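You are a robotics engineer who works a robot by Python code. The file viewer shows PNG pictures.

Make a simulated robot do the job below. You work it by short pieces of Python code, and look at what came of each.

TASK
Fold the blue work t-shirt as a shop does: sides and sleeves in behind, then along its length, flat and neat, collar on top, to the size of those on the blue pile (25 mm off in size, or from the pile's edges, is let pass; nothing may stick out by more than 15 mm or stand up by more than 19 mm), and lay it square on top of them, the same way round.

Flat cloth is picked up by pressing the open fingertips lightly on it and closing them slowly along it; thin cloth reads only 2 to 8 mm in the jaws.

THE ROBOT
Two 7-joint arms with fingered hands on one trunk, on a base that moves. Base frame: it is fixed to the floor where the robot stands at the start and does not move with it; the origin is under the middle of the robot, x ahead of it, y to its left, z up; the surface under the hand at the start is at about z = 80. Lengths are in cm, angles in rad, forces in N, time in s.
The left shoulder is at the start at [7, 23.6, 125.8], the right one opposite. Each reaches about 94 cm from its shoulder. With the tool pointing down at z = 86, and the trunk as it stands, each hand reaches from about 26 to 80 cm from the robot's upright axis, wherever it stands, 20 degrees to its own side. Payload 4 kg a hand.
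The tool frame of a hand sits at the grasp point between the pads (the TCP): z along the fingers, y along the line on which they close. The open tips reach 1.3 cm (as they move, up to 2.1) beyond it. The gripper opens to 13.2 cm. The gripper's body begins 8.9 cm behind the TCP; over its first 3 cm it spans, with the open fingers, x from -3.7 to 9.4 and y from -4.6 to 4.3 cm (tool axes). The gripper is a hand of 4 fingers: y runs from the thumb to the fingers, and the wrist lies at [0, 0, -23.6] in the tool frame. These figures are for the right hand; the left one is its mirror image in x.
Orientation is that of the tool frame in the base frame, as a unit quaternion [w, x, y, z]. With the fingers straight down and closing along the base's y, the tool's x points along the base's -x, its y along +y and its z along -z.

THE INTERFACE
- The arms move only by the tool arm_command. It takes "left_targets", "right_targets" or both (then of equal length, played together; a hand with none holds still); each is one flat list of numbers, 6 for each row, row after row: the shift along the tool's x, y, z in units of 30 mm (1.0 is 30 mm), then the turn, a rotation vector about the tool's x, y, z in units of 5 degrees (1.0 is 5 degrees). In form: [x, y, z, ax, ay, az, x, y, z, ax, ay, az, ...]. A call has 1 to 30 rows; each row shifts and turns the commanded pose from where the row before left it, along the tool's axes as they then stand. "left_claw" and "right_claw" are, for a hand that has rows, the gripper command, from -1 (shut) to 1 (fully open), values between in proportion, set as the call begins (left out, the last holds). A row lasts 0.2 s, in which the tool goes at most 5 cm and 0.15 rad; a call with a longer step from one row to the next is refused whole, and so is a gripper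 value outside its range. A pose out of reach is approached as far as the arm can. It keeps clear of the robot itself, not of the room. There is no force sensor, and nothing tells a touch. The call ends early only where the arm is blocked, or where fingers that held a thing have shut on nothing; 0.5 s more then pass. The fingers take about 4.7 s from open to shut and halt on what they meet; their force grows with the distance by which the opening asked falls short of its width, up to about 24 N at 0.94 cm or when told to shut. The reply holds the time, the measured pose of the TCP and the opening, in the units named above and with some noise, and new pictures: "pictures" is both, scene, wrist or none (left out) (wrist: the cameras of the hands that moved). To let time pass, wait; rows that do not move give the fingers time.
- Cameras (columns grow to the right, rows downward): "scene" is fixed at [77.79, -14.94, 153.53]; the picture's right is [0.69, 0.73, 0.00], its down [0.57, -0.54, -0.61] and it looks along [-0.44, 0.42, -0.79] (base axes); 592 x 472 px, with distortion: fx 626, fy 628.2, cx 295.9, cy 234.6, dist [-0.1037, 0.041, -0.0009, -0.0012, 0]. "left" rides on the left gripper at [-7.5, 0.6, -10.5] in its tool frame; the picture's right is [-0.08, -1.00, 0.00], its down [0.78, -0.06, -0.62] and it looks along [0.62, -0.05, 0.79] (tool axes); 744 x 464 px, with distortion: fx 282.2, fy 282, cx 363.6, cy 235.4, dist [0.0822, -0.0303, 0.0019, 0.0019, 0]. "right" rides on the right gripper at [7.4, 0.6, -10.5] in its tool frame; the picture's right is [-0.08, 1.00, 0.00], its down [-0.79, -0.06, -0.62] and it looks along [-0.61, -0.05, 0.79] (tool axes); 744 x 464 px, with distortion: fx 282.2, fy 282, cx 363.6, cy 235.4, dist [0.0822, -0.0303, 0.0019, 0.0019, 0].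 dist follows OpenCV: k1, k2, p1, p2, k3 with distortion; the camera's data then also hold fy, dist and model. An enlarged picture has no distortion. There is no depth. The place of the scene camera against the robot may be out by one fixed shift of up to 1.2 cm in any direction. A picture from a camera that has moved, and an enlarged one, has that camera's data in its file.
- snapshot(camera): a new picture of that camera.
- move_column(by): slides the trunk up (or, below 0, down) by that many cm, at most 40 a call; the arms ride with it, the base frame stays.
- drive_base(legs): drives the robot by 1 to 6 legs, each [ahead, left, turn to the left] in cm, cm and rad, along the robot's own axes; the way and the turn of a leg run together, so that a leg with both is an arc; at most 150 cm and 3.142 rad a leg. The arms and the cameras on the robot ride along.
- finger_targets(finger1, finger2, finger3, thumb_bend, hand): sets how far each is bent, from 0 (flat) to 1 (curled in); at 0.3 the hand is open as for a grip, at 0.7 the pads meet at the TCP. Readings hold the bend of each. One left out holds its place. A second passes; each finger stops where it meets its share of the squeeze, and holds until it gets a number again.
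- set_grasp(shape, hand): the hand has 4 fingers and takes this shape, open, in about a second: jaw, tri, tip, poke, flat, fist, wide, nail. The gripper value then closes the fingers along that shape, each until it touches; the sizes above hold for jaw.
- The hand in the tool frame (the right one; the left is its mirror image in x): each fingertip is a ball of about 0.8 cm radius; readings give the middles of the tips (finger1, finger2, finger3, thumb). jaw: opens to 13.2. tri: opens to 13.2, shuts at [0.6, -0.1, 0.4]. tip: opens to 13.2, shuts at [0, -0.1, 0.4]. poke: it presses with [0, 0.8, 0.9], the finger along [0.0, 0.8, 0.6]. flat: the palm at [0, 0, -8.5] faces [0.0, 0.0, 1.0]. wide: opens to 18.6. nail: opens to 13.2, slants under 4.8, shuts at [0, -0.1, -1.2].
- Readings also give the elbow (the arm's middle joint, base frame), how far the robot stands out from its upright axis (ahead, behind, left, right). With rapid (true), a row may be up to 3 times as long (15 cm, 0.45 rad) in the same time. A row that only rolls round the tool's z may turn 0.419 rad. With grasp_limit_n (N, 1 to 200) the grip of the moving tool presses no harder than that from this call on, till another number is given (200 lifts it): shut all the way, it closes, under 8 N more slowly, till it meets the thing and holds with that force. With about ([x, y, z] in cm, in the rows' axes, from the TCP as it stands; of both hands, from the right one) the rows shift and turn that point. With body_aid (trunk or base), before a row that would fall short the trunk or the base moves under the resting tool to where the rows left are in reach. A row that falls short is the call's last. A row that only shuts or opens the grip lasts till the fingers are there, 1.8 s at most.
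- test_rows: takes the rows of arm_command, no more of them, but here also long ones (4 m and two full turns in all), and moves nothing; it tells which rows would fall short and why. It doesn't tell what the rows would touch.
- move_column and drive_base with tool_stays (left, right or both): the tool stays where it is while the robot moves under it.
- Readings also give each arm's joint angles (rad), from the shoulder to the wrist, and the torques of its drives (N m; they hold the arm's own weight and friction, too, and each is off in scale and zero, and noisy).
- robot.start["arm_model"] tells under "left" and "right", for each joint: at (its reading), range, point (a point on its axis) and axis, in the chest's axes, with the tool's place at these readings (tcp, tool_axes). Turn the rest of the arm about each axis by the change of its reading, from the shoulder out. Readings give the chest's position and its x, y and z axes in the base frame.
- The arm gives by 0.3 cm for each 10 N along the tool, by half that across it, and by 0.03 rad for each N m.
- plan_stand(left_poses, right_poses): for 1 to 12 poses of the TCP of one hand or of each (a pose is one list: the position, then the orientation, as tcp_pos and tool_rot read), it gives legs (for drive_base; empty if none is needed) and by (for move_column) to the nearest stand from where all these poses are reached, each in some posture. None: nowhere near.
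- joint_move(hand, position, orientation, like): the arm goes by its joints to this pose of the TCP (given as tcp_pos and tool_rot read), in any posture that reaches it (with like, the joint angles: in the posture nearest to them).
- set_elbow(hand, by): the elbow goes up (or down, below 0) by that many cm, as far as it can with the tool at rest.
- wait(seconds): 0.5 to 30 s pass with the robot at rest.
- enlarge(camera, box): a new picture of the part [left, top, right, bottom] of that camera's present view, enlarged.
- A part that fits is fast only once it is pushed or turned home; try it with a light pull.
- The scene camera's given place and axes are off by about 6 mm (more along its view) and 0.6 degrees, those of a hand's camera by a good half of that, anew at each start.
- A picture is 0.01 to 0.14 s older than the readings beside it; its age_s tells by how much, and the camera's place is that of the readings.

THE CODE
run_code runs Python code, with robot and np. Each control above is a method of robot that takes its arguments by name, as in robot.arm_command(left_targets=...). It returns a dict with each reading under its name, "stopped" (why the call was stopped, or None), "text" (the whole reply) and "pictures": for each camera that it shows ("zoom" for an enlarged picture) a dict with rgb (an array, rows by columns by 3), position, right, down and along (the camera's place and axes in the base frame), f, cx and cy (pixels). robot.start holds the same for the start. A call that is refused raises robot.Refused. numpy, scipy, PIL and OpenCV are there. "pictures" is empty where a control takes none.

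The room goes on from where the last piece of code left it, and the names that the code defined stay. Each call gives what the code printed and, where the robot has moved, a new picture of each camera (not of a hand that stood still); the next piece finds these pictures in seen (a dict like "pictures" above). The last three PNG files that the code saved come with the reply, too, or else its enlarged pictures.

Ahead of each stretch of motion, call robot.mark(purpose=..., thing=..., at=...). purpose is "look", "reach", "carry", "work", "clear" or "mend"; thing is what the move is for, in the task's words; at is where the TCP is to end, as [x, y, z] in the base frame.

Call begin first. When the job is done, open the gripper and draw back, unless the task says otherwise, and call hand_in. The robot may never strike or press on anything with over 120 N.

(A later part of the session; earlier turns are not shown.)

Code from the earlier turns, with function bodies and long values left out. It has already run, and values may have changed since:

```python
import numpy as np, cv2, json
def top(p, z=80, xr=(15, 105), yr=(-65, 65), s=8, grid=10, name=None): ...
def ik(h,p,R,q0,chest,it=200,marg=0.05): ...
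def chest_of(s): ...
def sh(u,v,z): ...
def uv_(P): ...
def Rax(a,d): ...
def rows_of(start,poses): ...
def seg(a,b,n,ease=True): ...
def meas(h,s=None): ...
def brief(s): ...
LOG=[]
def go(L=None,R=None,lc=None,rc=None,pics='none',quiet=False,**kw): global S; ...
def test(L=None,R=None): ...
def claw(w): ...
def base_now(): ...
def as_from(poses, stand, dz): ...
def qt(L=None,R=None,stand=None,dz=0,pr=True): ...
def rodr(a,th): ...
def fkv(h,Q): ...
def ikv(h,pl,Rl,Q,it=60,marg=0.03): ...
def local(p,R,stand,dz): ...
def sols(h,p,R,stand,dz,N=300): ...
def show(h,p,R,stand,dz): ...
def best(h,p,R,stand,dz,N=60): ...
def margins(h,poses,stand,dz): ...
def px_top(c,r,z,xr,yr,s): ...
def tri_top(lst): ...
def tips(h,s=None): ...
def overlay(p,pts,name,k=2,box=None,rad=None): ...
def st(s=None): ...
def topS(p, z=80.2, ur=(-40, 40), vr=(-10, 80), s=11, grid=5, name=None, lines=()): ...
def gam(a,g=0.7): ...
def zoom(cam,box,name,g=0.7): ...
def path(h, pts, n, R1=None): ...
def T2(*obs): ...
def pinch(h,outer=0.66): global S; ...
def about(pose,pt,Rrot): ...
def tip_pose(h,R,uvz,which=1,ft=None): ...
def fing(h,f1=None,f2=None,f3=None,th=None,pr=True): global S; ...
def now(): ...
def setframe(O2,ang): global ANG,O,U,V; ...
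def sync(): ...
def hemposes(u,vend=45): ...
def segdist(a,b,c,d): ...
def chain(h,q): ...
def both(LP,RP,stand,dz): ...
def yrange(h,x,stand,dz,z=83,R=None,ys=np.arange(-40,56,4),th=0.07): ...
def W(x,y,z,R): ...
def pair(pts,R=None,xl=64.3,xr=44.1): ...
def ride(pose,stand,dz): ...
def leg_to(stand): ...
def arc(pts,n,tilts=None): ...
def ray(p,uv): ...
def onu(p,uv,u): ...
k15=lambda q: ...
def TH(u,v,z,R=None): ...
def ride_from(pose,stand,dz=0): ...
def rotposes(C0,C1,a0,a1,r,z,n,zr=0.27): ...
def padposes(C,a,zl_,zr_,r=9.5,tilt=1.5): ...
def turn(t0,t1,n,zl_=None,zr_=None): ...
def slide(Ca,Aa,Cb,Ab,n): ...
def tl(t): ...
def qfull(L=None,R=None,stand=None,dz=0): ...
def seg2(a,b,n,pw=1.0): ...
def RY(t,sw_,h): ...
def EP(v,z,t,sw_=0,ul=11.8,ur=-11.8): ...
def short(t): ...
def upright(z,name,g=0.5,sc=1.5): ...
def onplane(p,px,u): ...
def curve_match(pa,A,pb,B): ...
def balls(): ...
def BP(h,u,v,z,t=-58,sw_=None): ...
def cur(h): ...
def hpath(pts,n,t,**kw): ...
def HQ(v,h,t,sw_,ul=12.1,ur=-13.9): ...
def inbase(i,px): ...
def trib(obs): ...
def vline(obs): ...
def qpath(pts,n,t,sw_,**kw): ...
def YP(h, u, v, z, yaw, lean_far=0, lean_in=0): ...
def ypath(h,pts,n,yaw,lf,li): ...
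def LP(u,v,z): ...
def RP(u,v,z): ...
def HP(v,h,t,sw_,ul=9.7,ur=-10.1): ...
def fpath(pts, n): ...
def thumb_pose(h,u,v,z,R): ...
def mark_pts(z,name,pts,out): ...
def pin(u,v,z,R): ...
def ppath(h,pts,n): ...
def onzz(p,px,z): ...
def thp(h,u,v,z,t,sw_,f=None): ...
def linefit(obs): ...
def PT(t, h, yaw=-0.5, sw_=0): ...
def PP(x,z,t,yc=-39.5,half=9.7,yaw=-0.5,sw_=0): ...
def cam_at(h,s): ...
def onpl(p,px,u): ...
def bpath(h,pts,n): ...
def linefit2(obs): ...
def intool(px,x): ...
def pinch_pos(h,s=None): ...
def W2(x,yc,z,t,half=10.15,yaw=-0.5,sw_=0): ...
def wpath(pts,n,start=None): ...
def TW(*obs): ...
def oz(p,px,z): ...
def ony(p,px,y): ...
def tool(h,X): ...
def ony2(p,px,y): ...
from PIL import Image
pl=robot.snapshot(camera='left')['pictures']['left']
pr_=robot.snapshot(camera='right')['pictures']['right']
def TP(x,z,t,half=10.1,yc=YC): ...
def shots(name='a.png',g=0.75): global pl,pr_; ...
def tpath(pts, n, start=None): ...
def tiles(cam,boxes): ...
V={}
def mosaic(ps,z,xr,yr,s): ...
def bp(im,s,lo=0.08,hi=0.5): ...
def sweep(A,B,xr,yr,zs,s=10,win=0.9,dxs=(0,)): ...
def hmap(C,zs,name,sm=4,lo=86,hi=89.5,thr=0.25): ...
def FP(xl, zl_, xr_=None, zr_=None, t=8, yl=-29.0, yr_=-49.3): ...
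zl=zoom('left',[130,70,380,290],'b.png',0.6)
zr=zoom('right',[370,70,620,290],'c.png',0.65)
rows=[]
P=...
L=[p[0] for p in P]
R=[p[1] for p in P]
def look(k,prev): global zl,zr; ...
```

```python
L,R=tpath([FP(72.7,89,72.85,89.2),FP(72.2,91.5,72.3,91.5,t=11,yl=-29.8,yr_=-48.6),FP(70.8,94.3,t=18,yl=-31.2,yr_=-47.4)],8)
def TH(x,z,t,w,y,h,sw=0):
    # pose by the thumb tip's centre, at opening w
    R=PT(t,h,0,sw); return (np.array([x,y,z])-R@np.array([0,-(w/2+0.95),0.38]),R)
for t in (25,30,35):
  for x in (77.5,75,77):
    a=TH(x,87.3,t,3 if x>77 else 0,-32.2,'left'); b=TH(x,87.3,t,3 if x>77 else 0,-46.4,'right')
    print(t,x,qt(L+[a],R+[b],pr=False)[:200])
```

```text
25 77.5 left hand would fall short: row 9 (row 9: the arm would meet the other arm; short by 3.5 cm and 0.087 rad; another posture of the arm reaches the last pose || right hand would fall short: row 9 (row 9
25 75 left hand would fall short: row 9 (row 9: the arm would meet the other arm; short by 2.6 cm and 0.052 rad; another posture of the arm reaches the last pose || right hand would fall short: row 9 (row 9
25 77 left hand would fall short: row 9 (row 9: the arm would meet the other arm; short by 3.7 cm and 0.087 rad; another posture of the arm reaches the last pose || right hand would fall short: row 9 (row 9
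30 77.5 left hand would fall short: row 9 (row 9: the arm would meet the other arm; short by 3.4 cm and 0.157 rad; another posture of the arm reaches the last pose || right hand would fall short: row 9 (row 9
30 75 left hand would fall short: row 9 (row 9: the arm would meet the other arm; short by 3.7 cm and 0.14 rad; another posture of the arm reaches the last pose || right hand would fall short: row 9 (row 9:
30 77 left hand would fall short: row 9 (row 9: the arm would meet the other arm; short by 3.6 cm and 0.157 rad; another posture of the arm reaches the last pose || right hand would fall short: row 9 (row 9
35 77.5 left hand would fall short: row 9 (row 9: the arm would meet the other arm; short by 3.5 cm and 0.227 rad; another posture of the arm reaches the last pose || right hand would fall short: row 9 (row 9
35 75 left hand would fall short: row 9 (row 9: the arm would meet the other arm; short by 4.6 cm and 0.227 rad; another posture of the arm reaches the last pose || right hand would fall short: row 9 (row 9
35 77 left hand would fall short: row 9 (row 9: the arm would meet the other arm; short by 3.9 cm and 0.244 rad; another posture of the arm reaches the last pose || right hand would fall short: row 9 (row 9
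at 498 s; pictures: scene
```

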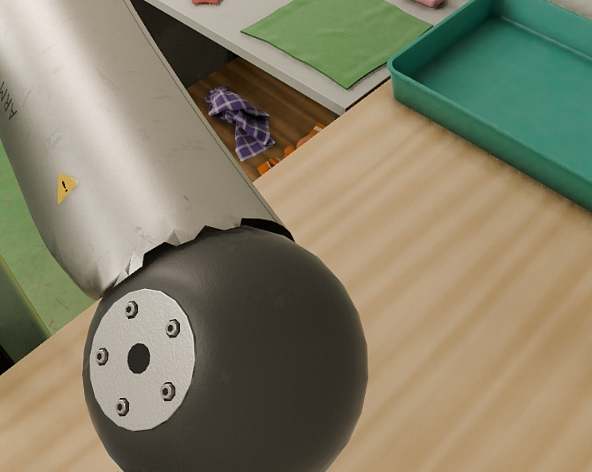

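```python
for sw in (10,-10): print(sw,PT(25,'left',0,sw).round(2).tolist())
def short(s): return s[:260]
L0,R0=tpath([FP(72.7,89,72.85,89.2),FP(72.4,91.5,72.5,91.5,t=10)],4)
for sw in (-20,-12,12,20):
  for t in (15,25):
    a=[TH(79,88.5,t,5,-32.2,'left',sw),TH(75,87.3,t,0,-32.2,'left',sw),TH(77,89.5,t,0,-32.2,'left',sw)]; b=[TH(79,88.5,t,5,-46.4,'right',sw),TH(75,87.3,t,0,-46.4,'right',sw),TH(77,89.5,t,0,-46.4,'right',sw)]
    print(sw,t,short(qt(L0+a,R0+b,pr=False)))
```

```text
10 [[0.07, -0.91, -0.42], [-0.98, 0.0, -0.17], [0.16, 0.42, -0.89]]
-10 [[-0.07, -0.91, -0.42], [-0.98, 0.0, 0.17], [-0.16, 0.42, -0.89]]
-20 15 left hand would fall short: row 5, 6, 7 (row 5: joint 2, 3, 5 at its end (1 is at the shoulder); short by 0.8 cm and 0.052 rad; the last pose is in reach with the trunk m
-20 25 left hand would fall short: row 5, 6, 7 (row 5: the arm would meet the other arm; short by 4.3 cm and 0.384 rad; another posture of the arm reaches the last pose || right hand would fall short: row 5, 6, 7 (row 5: the arm would meet the other arm; short by 3.8
-12 15 left hand would fall short: row 5 (row 5: the arm would meet the other arm; short by 3.8 cm and 0.157 rad; the last pose is in reach with the trunk moved by 5.0 cm || right hand would fall short: row 5 (row 5: the arm would meet the other arm; short by 3.5 cm 
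-12 25 left hand would fall short: row 5, 6, 7 (row 5: the arm would meet the other arm; short by 4.2 cm and 0.279 rad; the last pose is in reach with the trunk moved by 5.0 cm || right hand would fall short: row 5, 6, 7 (row 5: the arm would meet the other arm; shor
12 15 every row is in reach
12 25 right hand would fall short: row 5, 7 (row 5: joint 3 at its end (1 is at the shoulder); short by 0.7 cm and 0.052 rad; another posture of the arm reaches the last pose
20 15 every row is in reach
20 25 every row is in reach
at 498 s; pictures: scene
```

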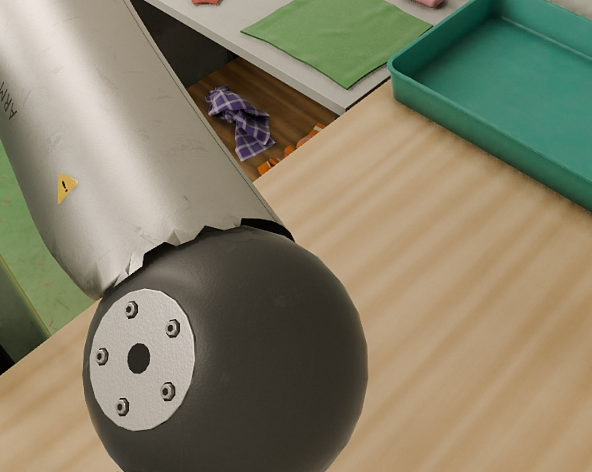

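```python
for sw in (20,30):
  for t in (30,38,45):
    a=[TH(79.5,88,t,5,-32.2,'left',sw),TH(74.5,87.3,t,0,-32.2,'left',sw),TH(77.5,90.5,t,0,-32.2,'left',sw),TH(80,88,t,5,-32.2,'left',sw)]; b=[TH(79.5,88,t,5,-46.4,'right',sw),TH(74.5,87.3,t,0,-46.4,'right',sw),TH(77.5,90.5,t,0,-46.4,'right',sw),TH(80,88,t,5,-46.4,'right',sw)]
    print(sw,t,short(qt(L0+a,R0+b,pr=False)))
```

```text
20 30 right hand would fall short: row 5, 6, 7, 8 (row 5: joint 3 at its end (1 is at the shoulder); short by 1.9 cm and 0.244 rad; another posture of the arm reaches the last 
20 38 right hand would fall short: row 5, 6, 7, 8 (row 5: joint 3 at its end (1 is at the shoulder); short by 2.7 cm and 0.419 rad; the last pose is in reach with the trunk mov
20 45 right hand would fall short: row 5, 6, 7, 8 (row 5: joint 3 at its end (1 is at the shoulder); short by 3.0 cm and 0.559 rad; no clear posture reaches the last pose from 
30 30 right hand would fall short: row 5, 7, 8 (row 5: joint 3 at its end (1 is at the shoulder); short by 1.6 cm and 0.244 rad; another posture of the arm reaches the last pos
30 38 right hand would fall short: row 5, 6, 7, 8 (row 5: joint 3 at its end (1 is at the shoulder); short by 2.7 cm and 0.489 rad; the last pose is in reach with the trunk mov
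30 45 right hand would fall short: row 5, 6, 7, 8 (row 5: joint 3 at its end (1 is at the shoulder); short by 2.8 cm and 0.628 rad; the last pose is in reach with the trunk mov
at 498 s; pictures: scene
```

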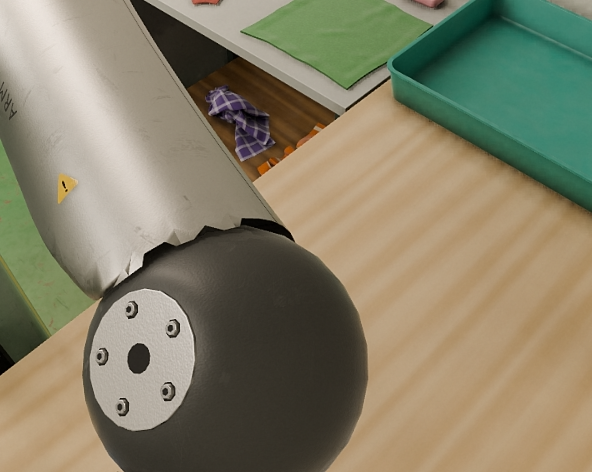

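```python
robot.mark(purpose='clear',thing='blue work t-shirt: shoulders',at=[float(v) for v in R0[-1][0]])
go(L0,R0,quiet=True)
for h in ['left','right']:
    S=robot.set_grasp(shape='tip',hand=h); LOG.append(S); print(S[h+'_fingertips'],S[h+'_bend'],S[h+'_width'])
shots()
zl=zoom('left',[150,90,400,410],'b.png',0.6); zr=zoom('right',[350,90,600,410],'c.png',0.65)
V['6']=dict(left=[pl,zl],right=[pr_,zr])
```

```text
[[-2.34, 9.89, -1.01], [0.01, 7.4, 0.52], [2.31, 10.17, -1.09], [-0.03, -7.59, 0.31]] [0.05, 0.3, 0.02, 0.25] 13.19
[[2.37, 9.87, -0.9], [0.0, 7.43, 0.48], [-2.36, 10.09, -1.03], [-0.02, -7.55, 0.37]] [0.04, 0.3, 0.02, 0.24] 13.18
at 502 s; pictures: scene, right, left, a.png, b.png, c.png
```

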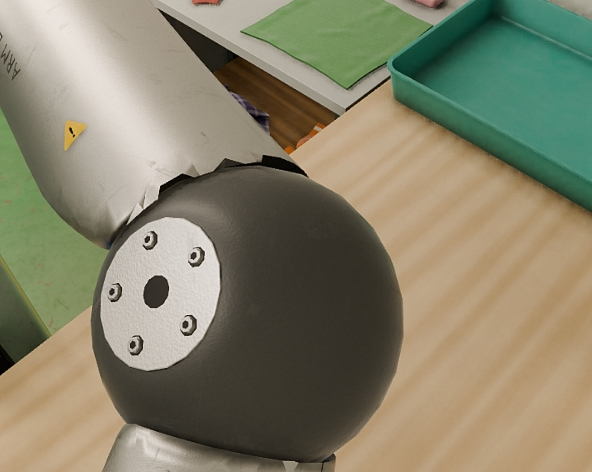

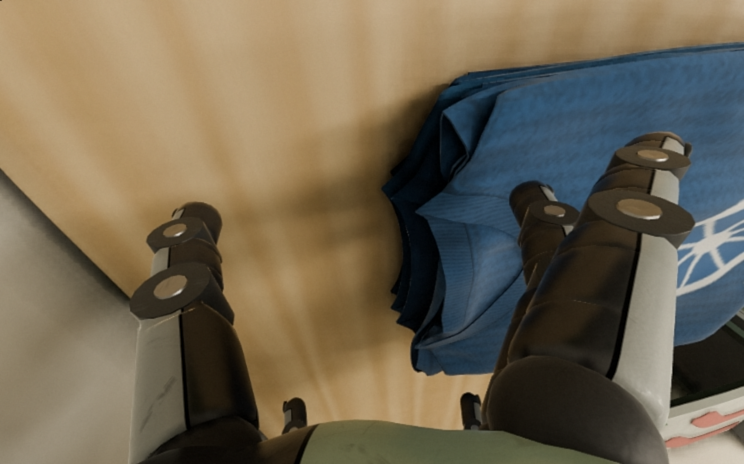

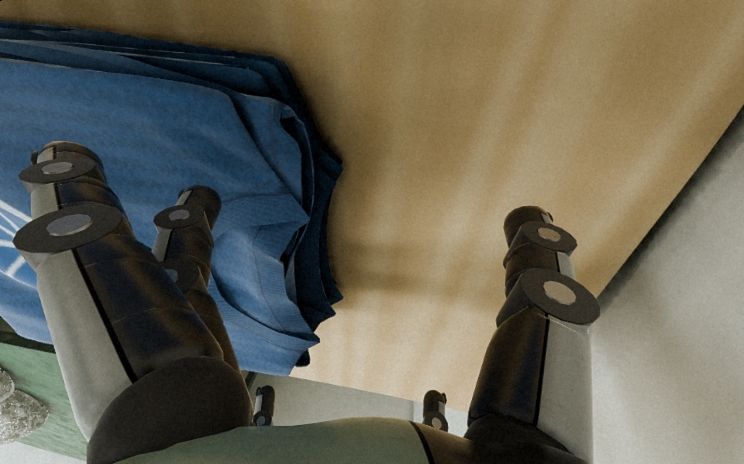

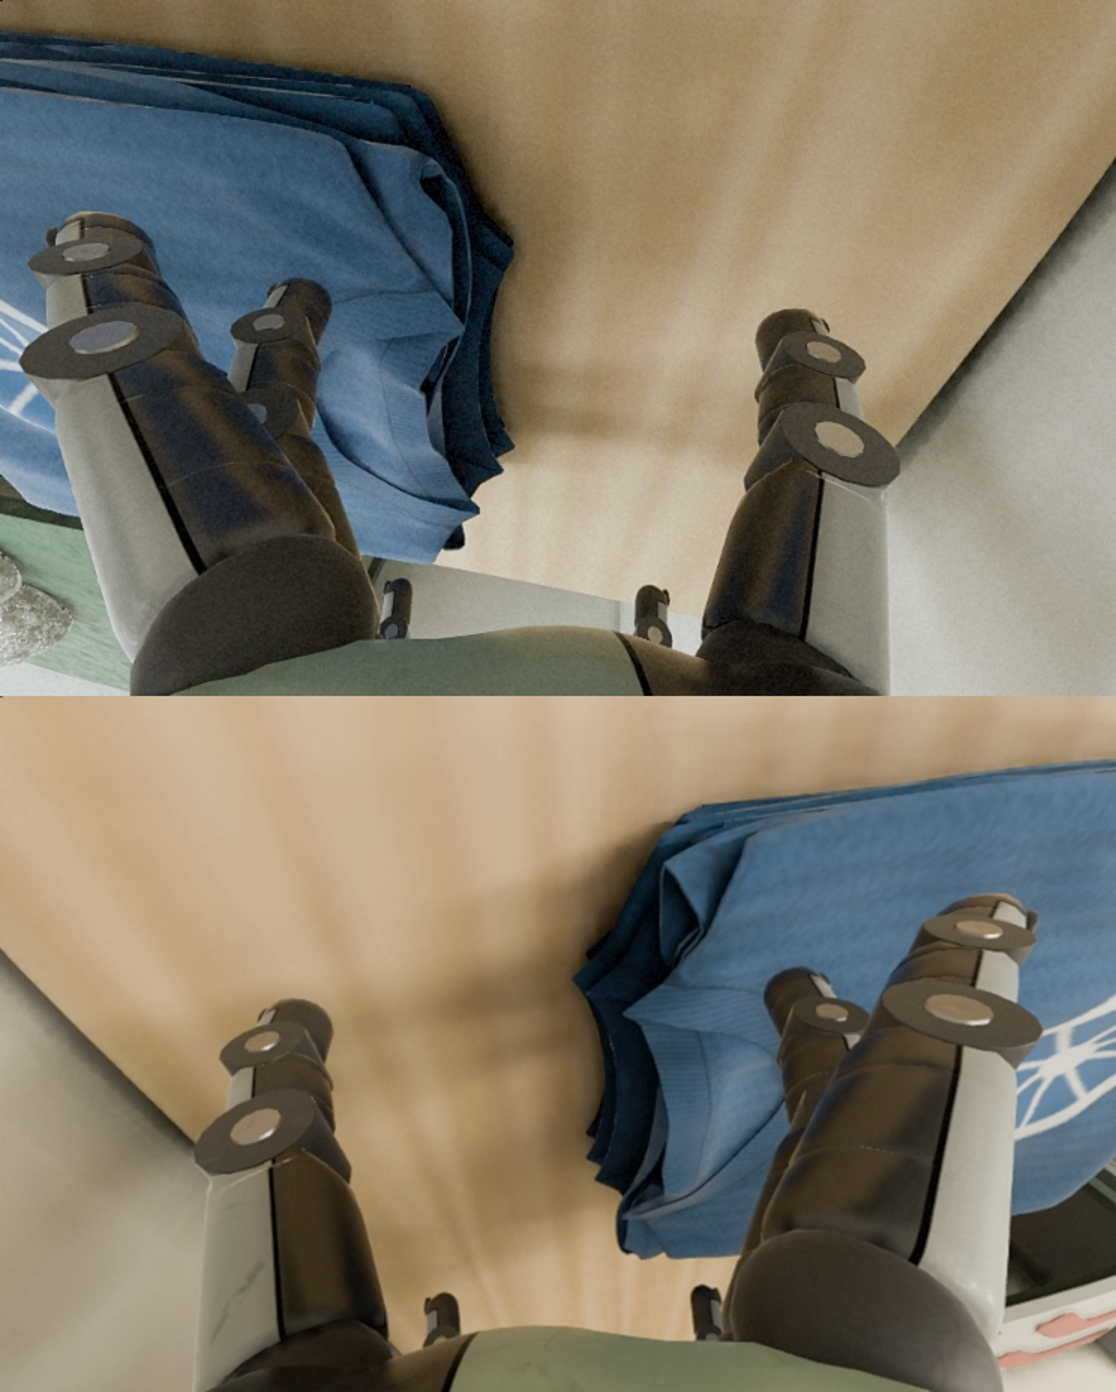

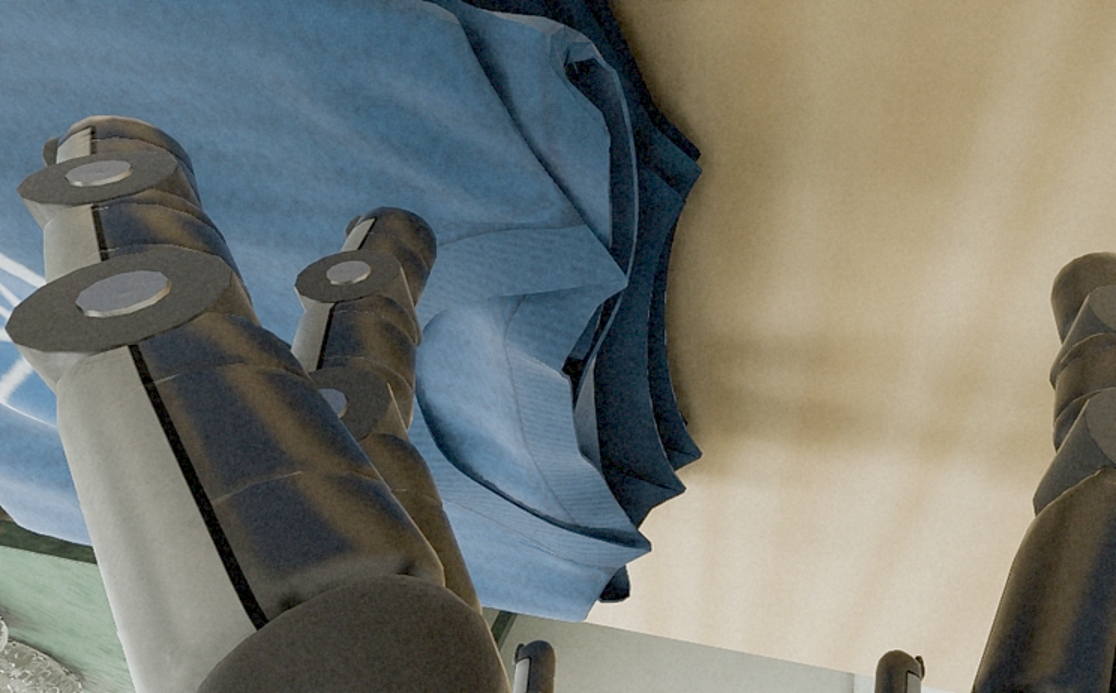

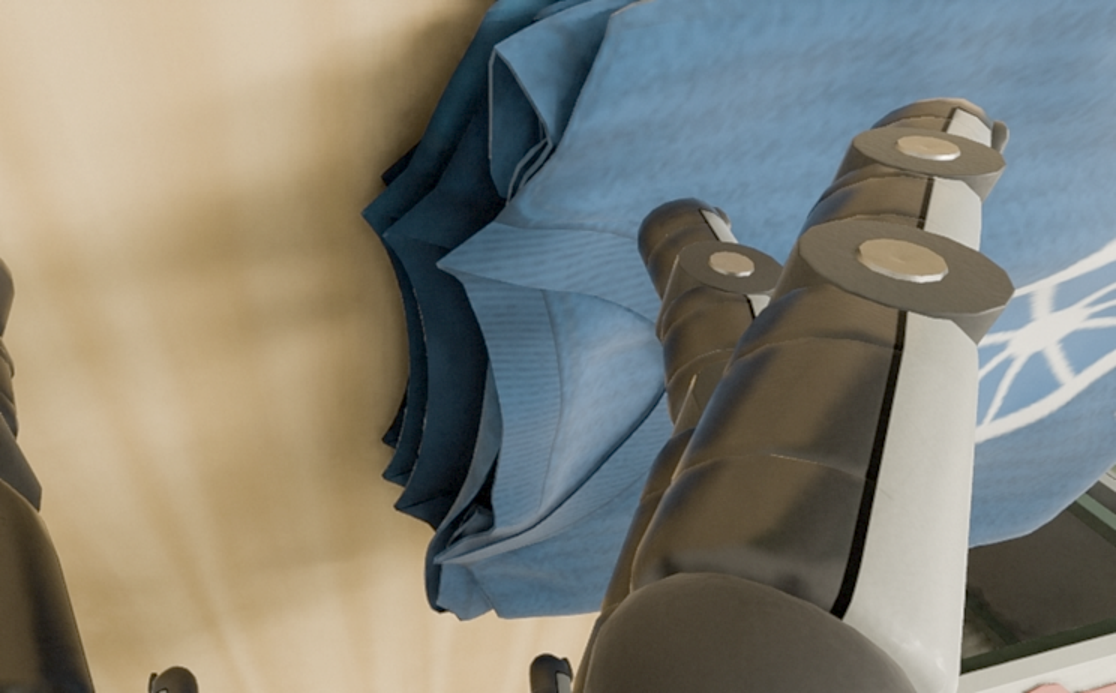

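```python
print('L collar tip',TW((zl,(627,284)),(zr,(433,562))))
print('R collar tip',TW((zl,(652,546)),(zr,(436,264))))
print('R junction',TW((zl,(618,569)),(zr,(494,222))))
print('L junction',TW((zl,(585,223)),(zr,(472,571))))
print('L back band kink',TW((zl,(560,368)),(zr,(494,524))))
print('R hem corner',TW((zl,(624,600)),(zr,(496,47))))
print('R shoulder corner',TW((zl,(585,620)),(zr,(610,15))))
print('L hem corner',TW((zl,(570,30)),(zr,(463,620))))
print('pile top R tip',TW((zl,(686,489)),(zr,(383,238))))
a=top(pl,87.3,(66,80),(-42,-22),50,1); b=top(pr_,87.3,(66,80),(-56,-36),50,1)
Image.fromarray(gam(np.vstack([a,b]),0.55)).save('a.png')
z3=zoom('left',[255,170,335,290],'b.png',0.5); z4=zoom('right',[395,300,475,380],'c.png',0.55)
```

```text
L collar tip (array([ 75.96, -31.95,  87.36]), array([0.04, 0.04]))
R collar tip (array([ 76.12, -46.43,  86.4 ]), array([0.07, 0.07]))
R junction (array([ 74.72, -47.89,  86.95]), array([0.06, 0.06]))
L junction (array([ 74.41, -30.42,  87.16]), array([0.38, 0.38]))
L back band kink (array([ 73.89, -35.05,  88.03]), array([0.08, 0.08]))
R hem corner (array([ 74.62, -52.19,  86.09]), array([0.05, 0.05]))
R shoulder corner (array([ 72.76, -52.92,  87.21]), array([0.17, 0.17]))
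L hem corner (array([ 74.41, -25.57,  86.98]), array([0.37, 0.37]))
pile top R tip (array([ 76.95, -45.83,  83.61]), array([0.03, 0.03]))
at 502 s; pictures: a.png, b.png, c.png
```

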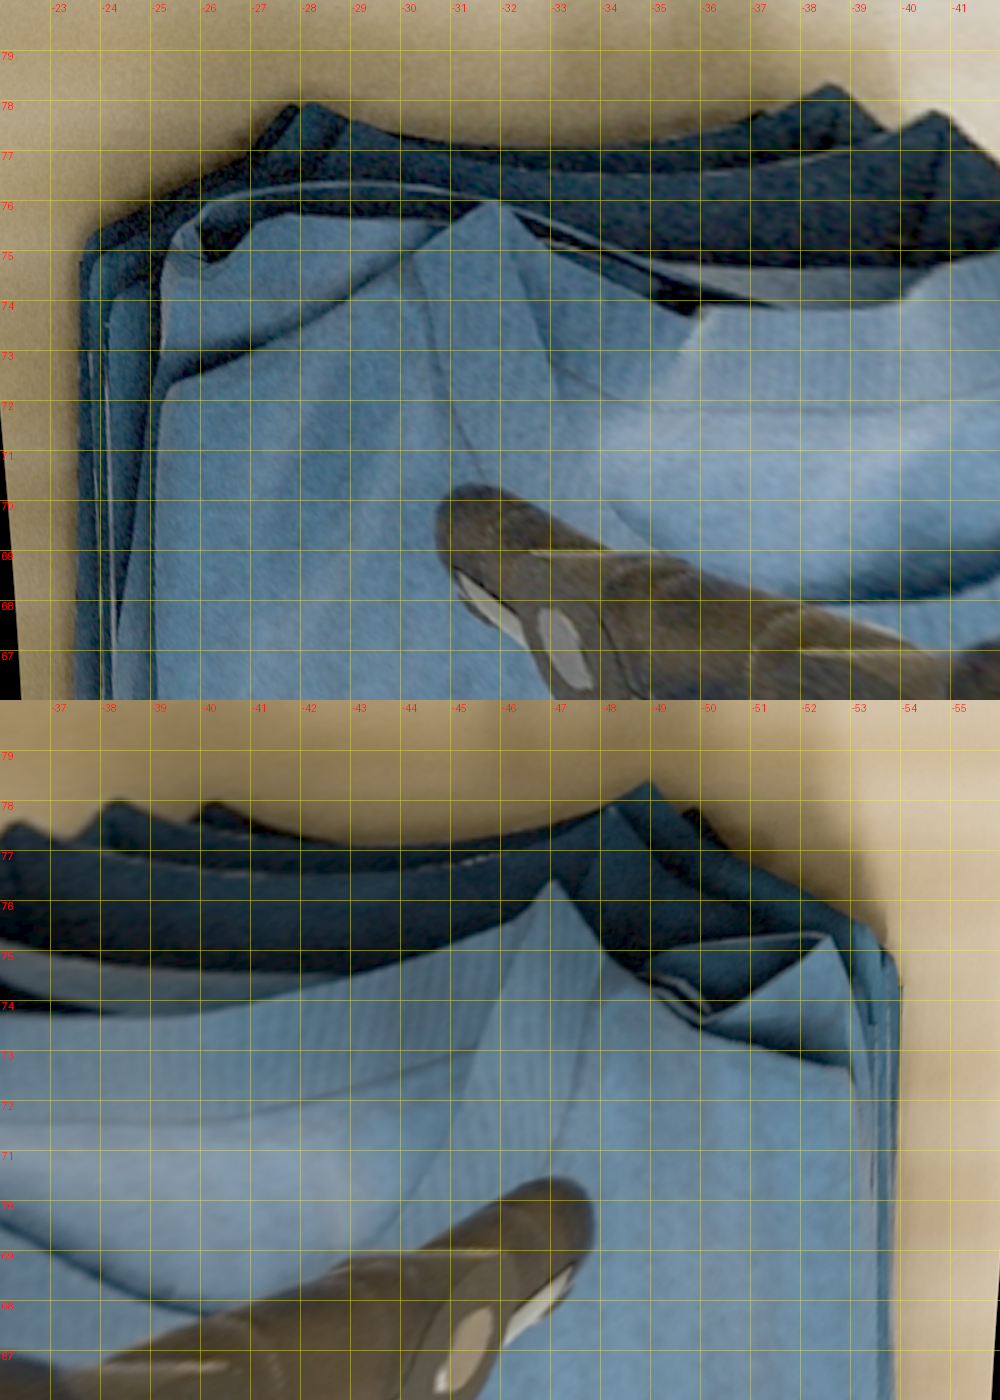

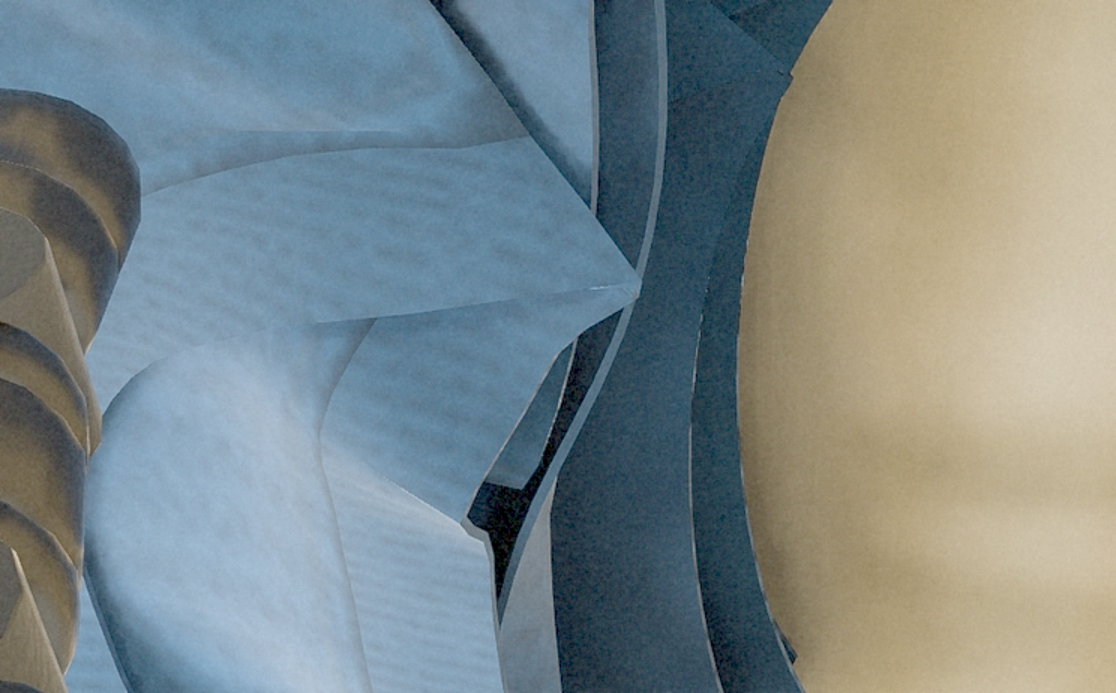

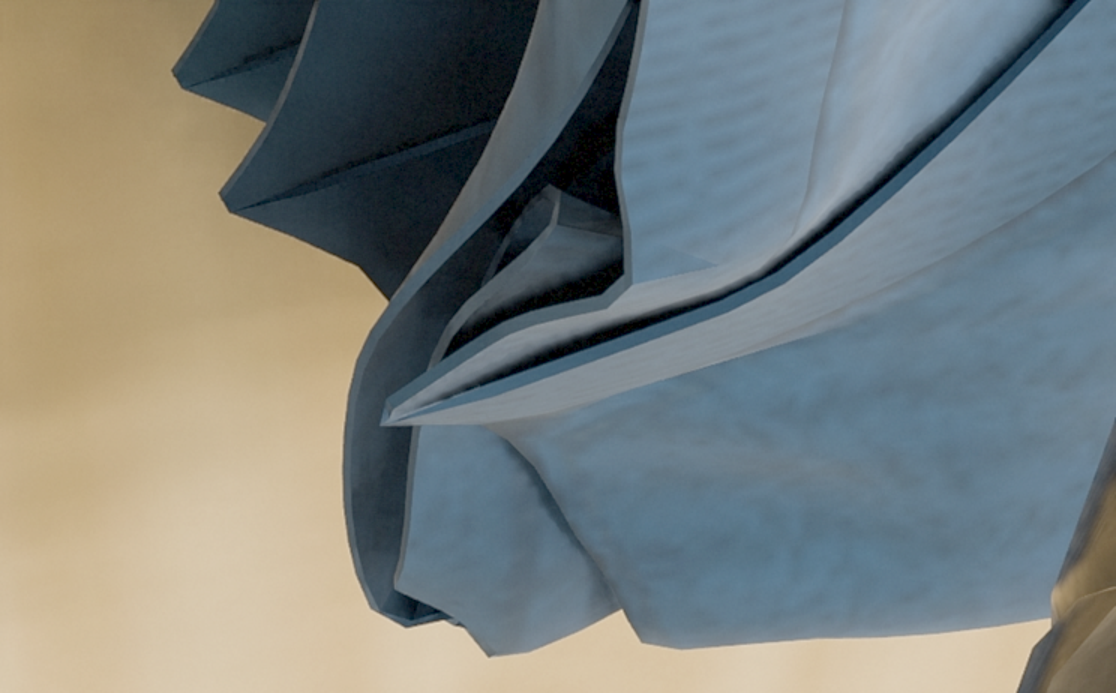

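```python
def dens(c,n=40):
    c=np.array(c,float); return np.concatenate([np.linspace(c[i],c[i+1],n,endpoint=False) for i in range(len(c)-1)]+[c[-1:]])
def curve(pa,ca,pb,cb,n=2):
    B=dens(cb,25)
    for a in dens(ca,n):
        r=[TW((pa,tuple(a)),(pb,tuple(b))) for b in B]; e=[x[1].sum() for x in r]; i=int(np.argmin(e)); print(a.round(),B[i].round(),r[i][0],round(e[i],2))
print('kink',TW((z3,(462,524)),(z4,(605,295))),TW((z3,(487,538)),(z4,(627,275))),'tip',TW((z3,(640,290)),(z4,(384,416))),'flap corner',TW((z3,(522,488)),(z4,(555,222))),'corner',TW((z3,(555,358)),(z4,(470,345))))
print('hem upper');curve(z3,[(660,150),(636,285),(600,380),(555,478),(515,575),(498,630)],z4,[(372,605),(345,450),(355,370),(390,300),(440,255),(510,195),(580,100),(630,10)],1)
print('hem low');curve(z3,[(552,490),(552,600),(560,692)],z4,[(390,300),(440,240),(490,150),(520,80),(540,5)],1)
print('band');curve(z3,[(487,540),(497,620),(500,692)],z4,[(627,275),(620,150),(638,10)],1)
```

```text
kink (array([ 74.08, -34.97,  88.27]), array([0., 0.])) (array([ 74.09, -35.3 ,  88.21]), array([0.21, 0.21])) tip (array([ 75.93, -31.96,  87.33]), array([0.08, 0.08])) flap corner (array([ 74.36, -35.09,  87.44]), array([0.09, 0.09])) corner (array([ 74.99, -33.03,  87.38]), array([0.01, 0.01]))
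hem upper
[660. 150.] [345. 450.] [ 76.1  -30.48  86.83] 0.04
[636. 285.] [366. 568.] [ 76.38 -31.06  88.44] 0.0
[600. 380.] [428. 266.] [ 75.28 -33.71  86.82] 0.0
[555. 478.] [496. 207.] [ 74.77 -35.05  87.17] 0.0
[515. 575.] [572. 111.] [ 74.2  -36.65  87.36] 0.0
[498. 630.] [614.  39.] [ 73.89 -37.69  87.39] 0.0
hem low
[552. 490.] [510. 102.] [ 74.45 -35.84  86.57] 0.0
[552. 600.] [534.  29.] [ 74.47 -37.44  86.94] 0.0
[560. 692.] [539.   8.] [ 74.72 -38.52  87.52] 0.0
band
[487. 540.] [620. 150.] [ 73.81 -36.08  87.44] 0.2
[497. 620.] [620. 150.] [ 74.09 -36.89  87.97] 0.18
[500. 692.] [624. 116.] [ 74.22 -37.82  88.28] 0.08
at 502 s; pictures: none, as the robot has not moved
```

```python
def FG(x,z,t,w,y,h,sw=0):
    R=PT(t,h,0,sw); return (np.array([x,y,z])-R@np.array([0,(w/2+0.8),0.5]),R)
a1=TH(81,90.5,16,4.5,-31.5,'left',14); a2=TH(79,89.2,22,4.5,-34,'left',26)
b1=FG(73.8,92,17,4.5,-47.6,'right',12); b2=FG(73.2,90.2,22,4.5,-46.6,'right',20); b3=FG(73.2,87.9,22,4.5,-46.5,'right',20)
L,R=tpath([[a1,b1],[a2,b2]],16)
L+= [a2]*5; R+=[(b2[0]+(b3[0]-b2[0])*f,b3[1]) for f in (0.2,0.45,0.7,0.9,1)]
print(short(qt(L,R,pr=False)))
robot.mark(purpose='reach',thing='blue work t-shirt: collar tips',at=[float(v) for v in R[-1][0]])
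go(L,R,lc=claw(4.5),rc=claw(4.5))
st(); print(tips('left').round(1),tips('right').round(1))
shots()
zl=zoom('left',[230,120,500,400],'b.png',0.6); zr=zoom('right',[260,130,500,330],'c.png',0.65)
```

```text
every row is in reach
t 506.5 stopped None base [21.94, -24.01, -0.214] chest z 133.86
  left [ 76.24 -33.83  90.64] err [ 0.08  0.   -0.08] rot err [-0.1 -0.2 -0.1] w 4.45 bend [0.01, 0.56, 0.05, 0.56]
     q [1.473, 0.37, -1.948, 1.262, -0.848, 0.541, -0.269] tq [31.04, -1.48, 6.46, 0.08, 0.55, 0.43, 0.0] elb [68.19, 0.2, 129.49]
  right [ 76.34 -46.55  87.06] err [ 0.14  0.12 -0.13] rot err [-0.3  0.1  0.1] w 4.46 bend [0.04, 0.56, 0.01, 0.56]
     q [1.435, -0.014, -2.423, 0.552, -1.096, 1.091, -1.018] tq [23.92, -2.14, 3.42, -2.71, -0.18, 0.32, 0.09] elb [57.7, -53.21, 126.8]
left cmd z 90.72 z 90.64 tips z [94.5  91.31 95.85 89.11] ft [10.32 -1.21  3.03  0.53  9.73 -0.8  -3.23  0.4 ] w 4.45 tq [31.04, -1.48, 6.46, 0.08, 0.55, 0.43, 0.0]
right cmd z 87.19 z 87.06 tips z [90.82 87.72 92.67 85.47] ft [ 9.87 -0.9   3.09  0.58 10.32 -1.17 -3.25  0.41] w 4.46 tq [23.92, -2.14, 3.42, -2.71, -0.18, 0.32, 0.09]
[[ 66.7 -31.1  94.5]
 [ 73.2 -34.   91.3]
 [ 67.8 -35.5  95.9]
 [ 79.1 -34.   89.1]] [[ 67.2 -49.1  90.8]
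 [ 73.3 -46.3  87.7]
 [ 67.5 -44.8  92.7]
 [ 79.2 -46.4  85.5]]
at 507 s; pictures: scene, right, left, a.png, b.png, c.png
```

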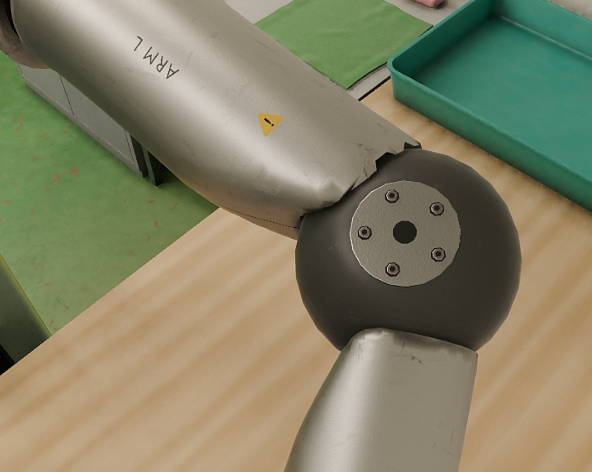

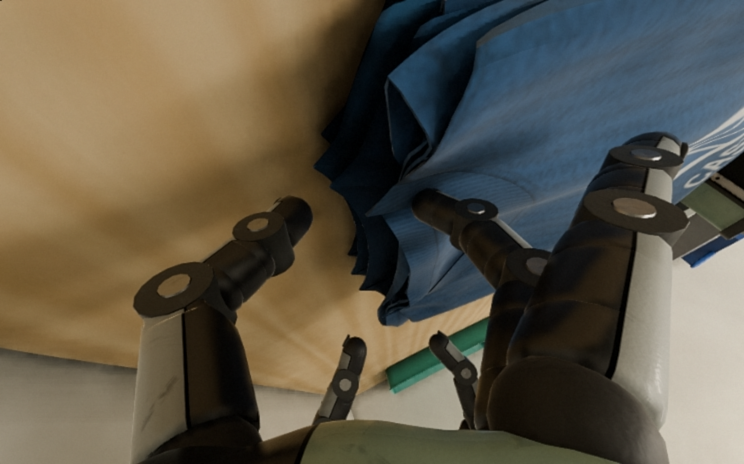

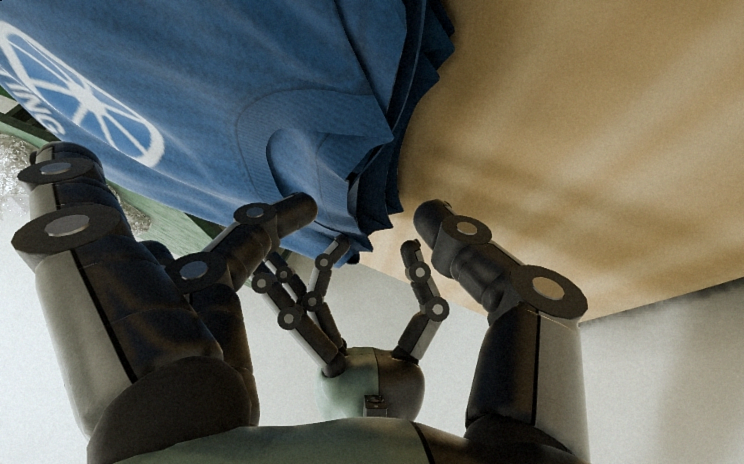

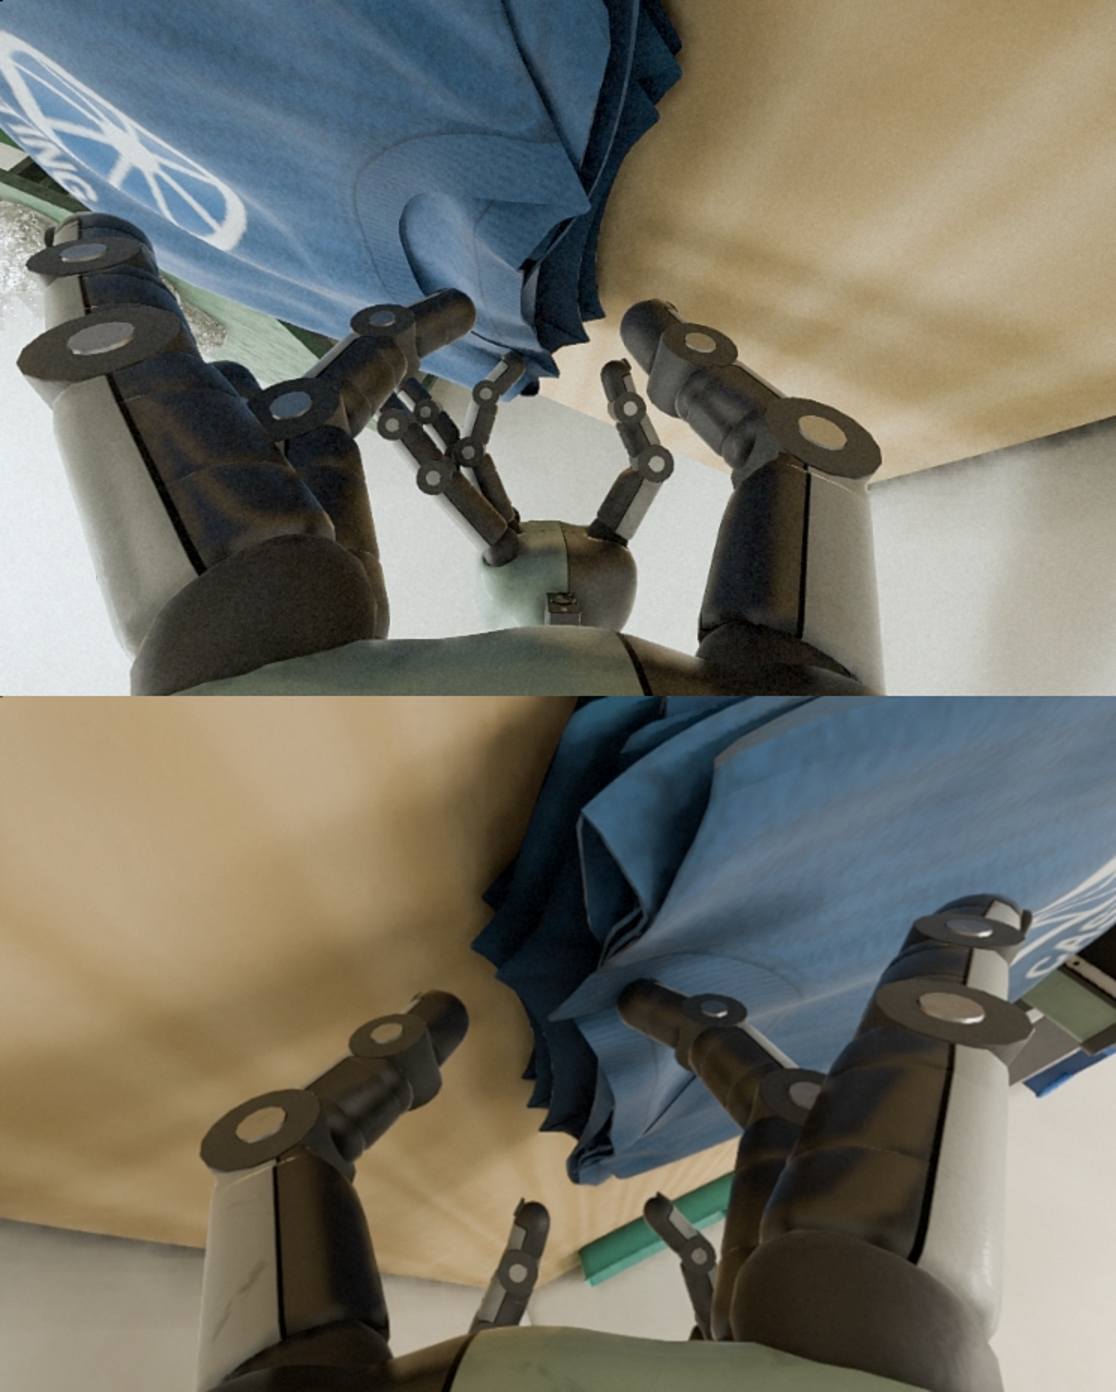

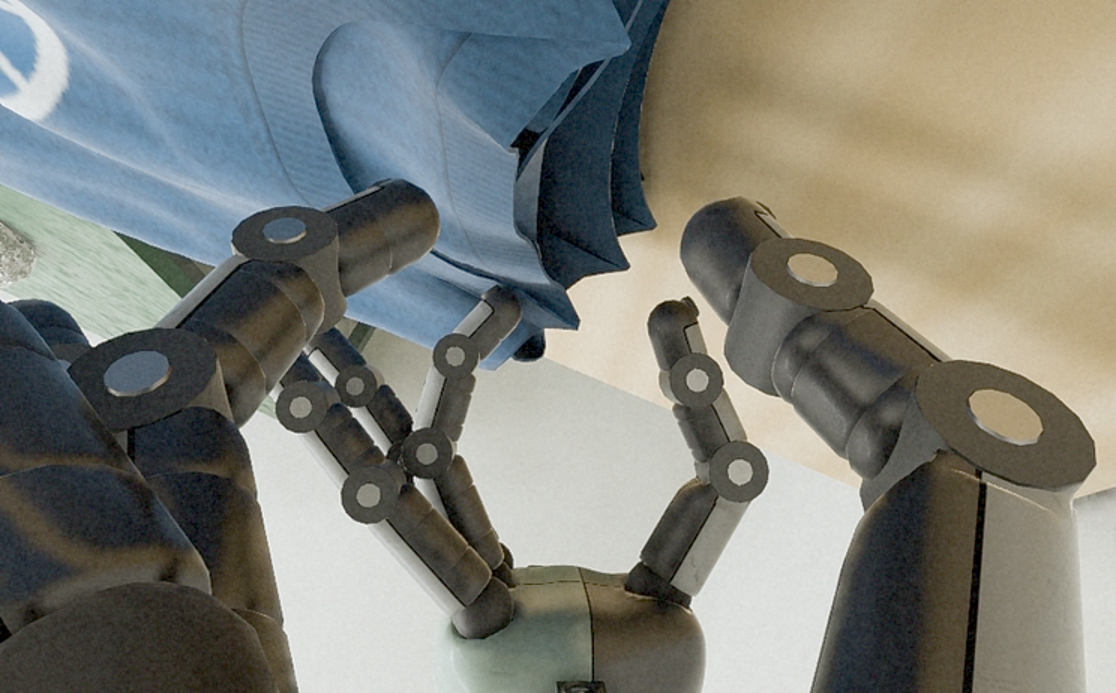

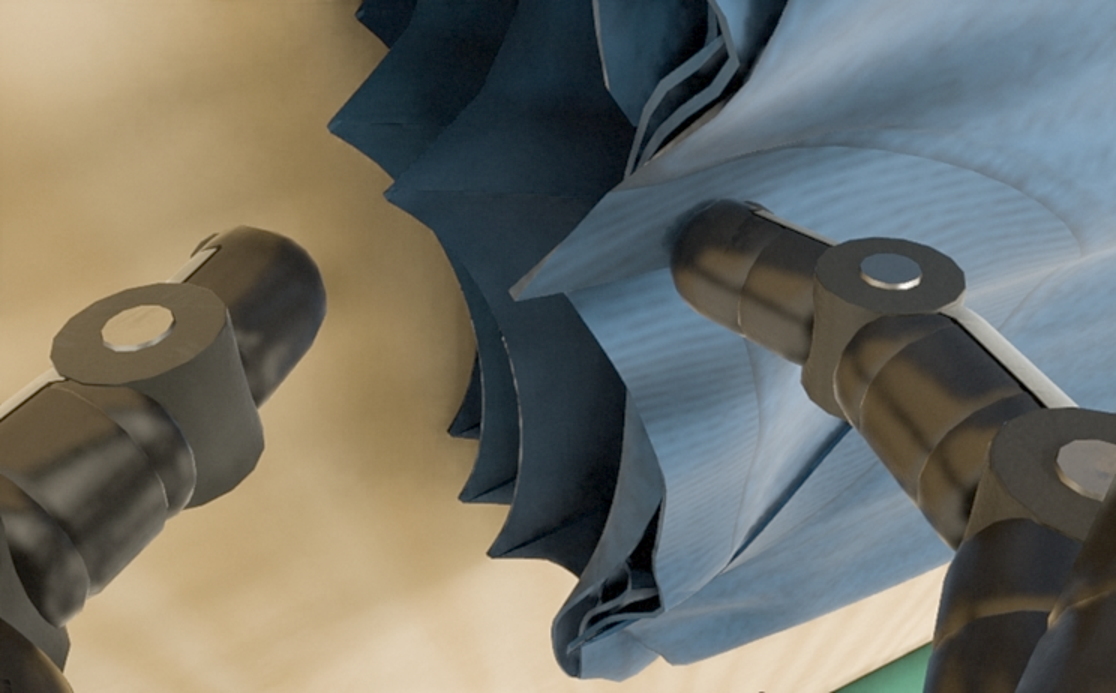

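```python
X,e=TW((zl,(579,328)),(zr,(510,296))); print('R tip',X,e,tool('right',X))
print('R finger',TW((zl,(500,306)),(zr,(722,252))),'thumb',TW((zl,(672,322)),(zr,(258,290))))
ws=np.clip(4.5-2.8*0.2*np.arange(1,11),0.2,None)
R=[FG(73.3+0.2*(1-w/4.5),87.9,22,w,-46.5,'right',20) for w in ws]
print(short(qt(None,R,pr=False)))
print(np.array([p+Rm@np.array([0,-(w/2+0.95),0.38]) for (p,Rm),w in zip(R,ws)]).round(2).tolist())
```

```text
R tip [ 76.13 -46.23  86.45] [0.1 0.1] [-0.1 -0.   0.7]
R finger (array([ 73.19, -46.14,  86.98]), array([0.13, 0.13])) thumb (array([ 79.19, -46.18,  84.75]), array([0.03, 0.03]))
every row is in reach
[[78.64, -46.54, 85.87], [78.15, -46.54, 86.08], [77.65, -46.54, 86.29], [77.16, -46.54, 86.5], [76.67, -46.54, 86.71], [76.17, -46.54, 86.92], [75.68, -46.54, 87.13], [75.34, -46.54, 87.27], [75.34, -46.54, 87.27], [75.34, -46.54, 87.27]]
at 507 s; pictures: scene
```

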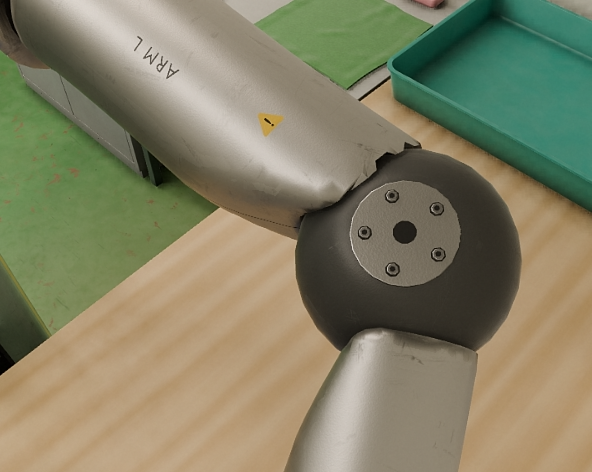

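```python
zz=[87.8,87.75,87.75,87.75,87.8,87.85,87.95,88.05,88.1,88.1,88.1]
ws=np.clip(4.5-2.8*0.2*np.arange(1,12),0.1,None)
R=[FG(73.25+0.15*(1-w/4.5),z,22,w,-46.45,'right',20) for w,z in zip(ws,zz)]
robot.mark(purpose='work',thing='blue work t-shirt: pinch the right collar tip',at=[float(v) for v in R[-1][0]])
go(None,R,rc=-1)
st(); print(tips('right').round(1))
shots()
zl=zoom('left',[290,160,450,300],'b.png',0.6); zr=zoom('right',[260,130,500,330],'c.png',0.65)
```

```text
t 509.2 stopped None base [21.94, -24.01, -0.214] chest z 133.86
  left [ 76.25 -33.83  90.64] err [ 0.09  0.   -0.08] rot err [-0.1 -0.2 -0.1] w 4.45 bend [0.01, 0.56, 0.01, 0.56]
     q [1.473, 0.37, -1.948, 1.262, -0.848, 0.543, -0.269] tq [30.37, -1.39, 6.37, 0.13, 0.56, 0.43, 0.08] elb [68.19, 0.2, 129.49]
  right [ 74.56 -46.5   88.16] err [ 0.2   0.12 -0.06] rot err [-0.3 -0.2  0. ] w 1.13 bend [0.07, 0.74, 0.05, 0.6]
     q [1.473, 0.115, -2.206, 0.757, -1.196, 0.864, -1.035] tq [23.07, -1.87, 4.66, -0.49, -0.37, 0.27, 0.07] elb [57.2, -57.21, 128.6]
left cmd z 90.72 z 90.64 tips z [94.5  91.31 96.36 89.11] ft [10.32 -1.21  3.03  0.53 10.27 -1.19 -3.23  0.4 ] w 4.45 tq [30.37, -1.39, 6.37, 0.13, 0.56, 0.43, 0.08]
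right cmd z 88.22 z 88.16 tips z [91.51 87.94 93.39 87.02] ft [ 9.47 -0.62 -0.13  0.18  9.93 -0.94 -2.38  0.27] w 1.13 tq [23.07, -1.87, 4.66, -0.49, -0.37, 0.27, 0.07]
[[ 65.7 -48.9  91.5]
 [ 74.6 -46.5  87.9]
 [ 66.  -44.6  93.4]
 [ 76.7 -46.5  87. ]]
at 511 s; pictures: scene, right, a.png, b.png, c.png
```

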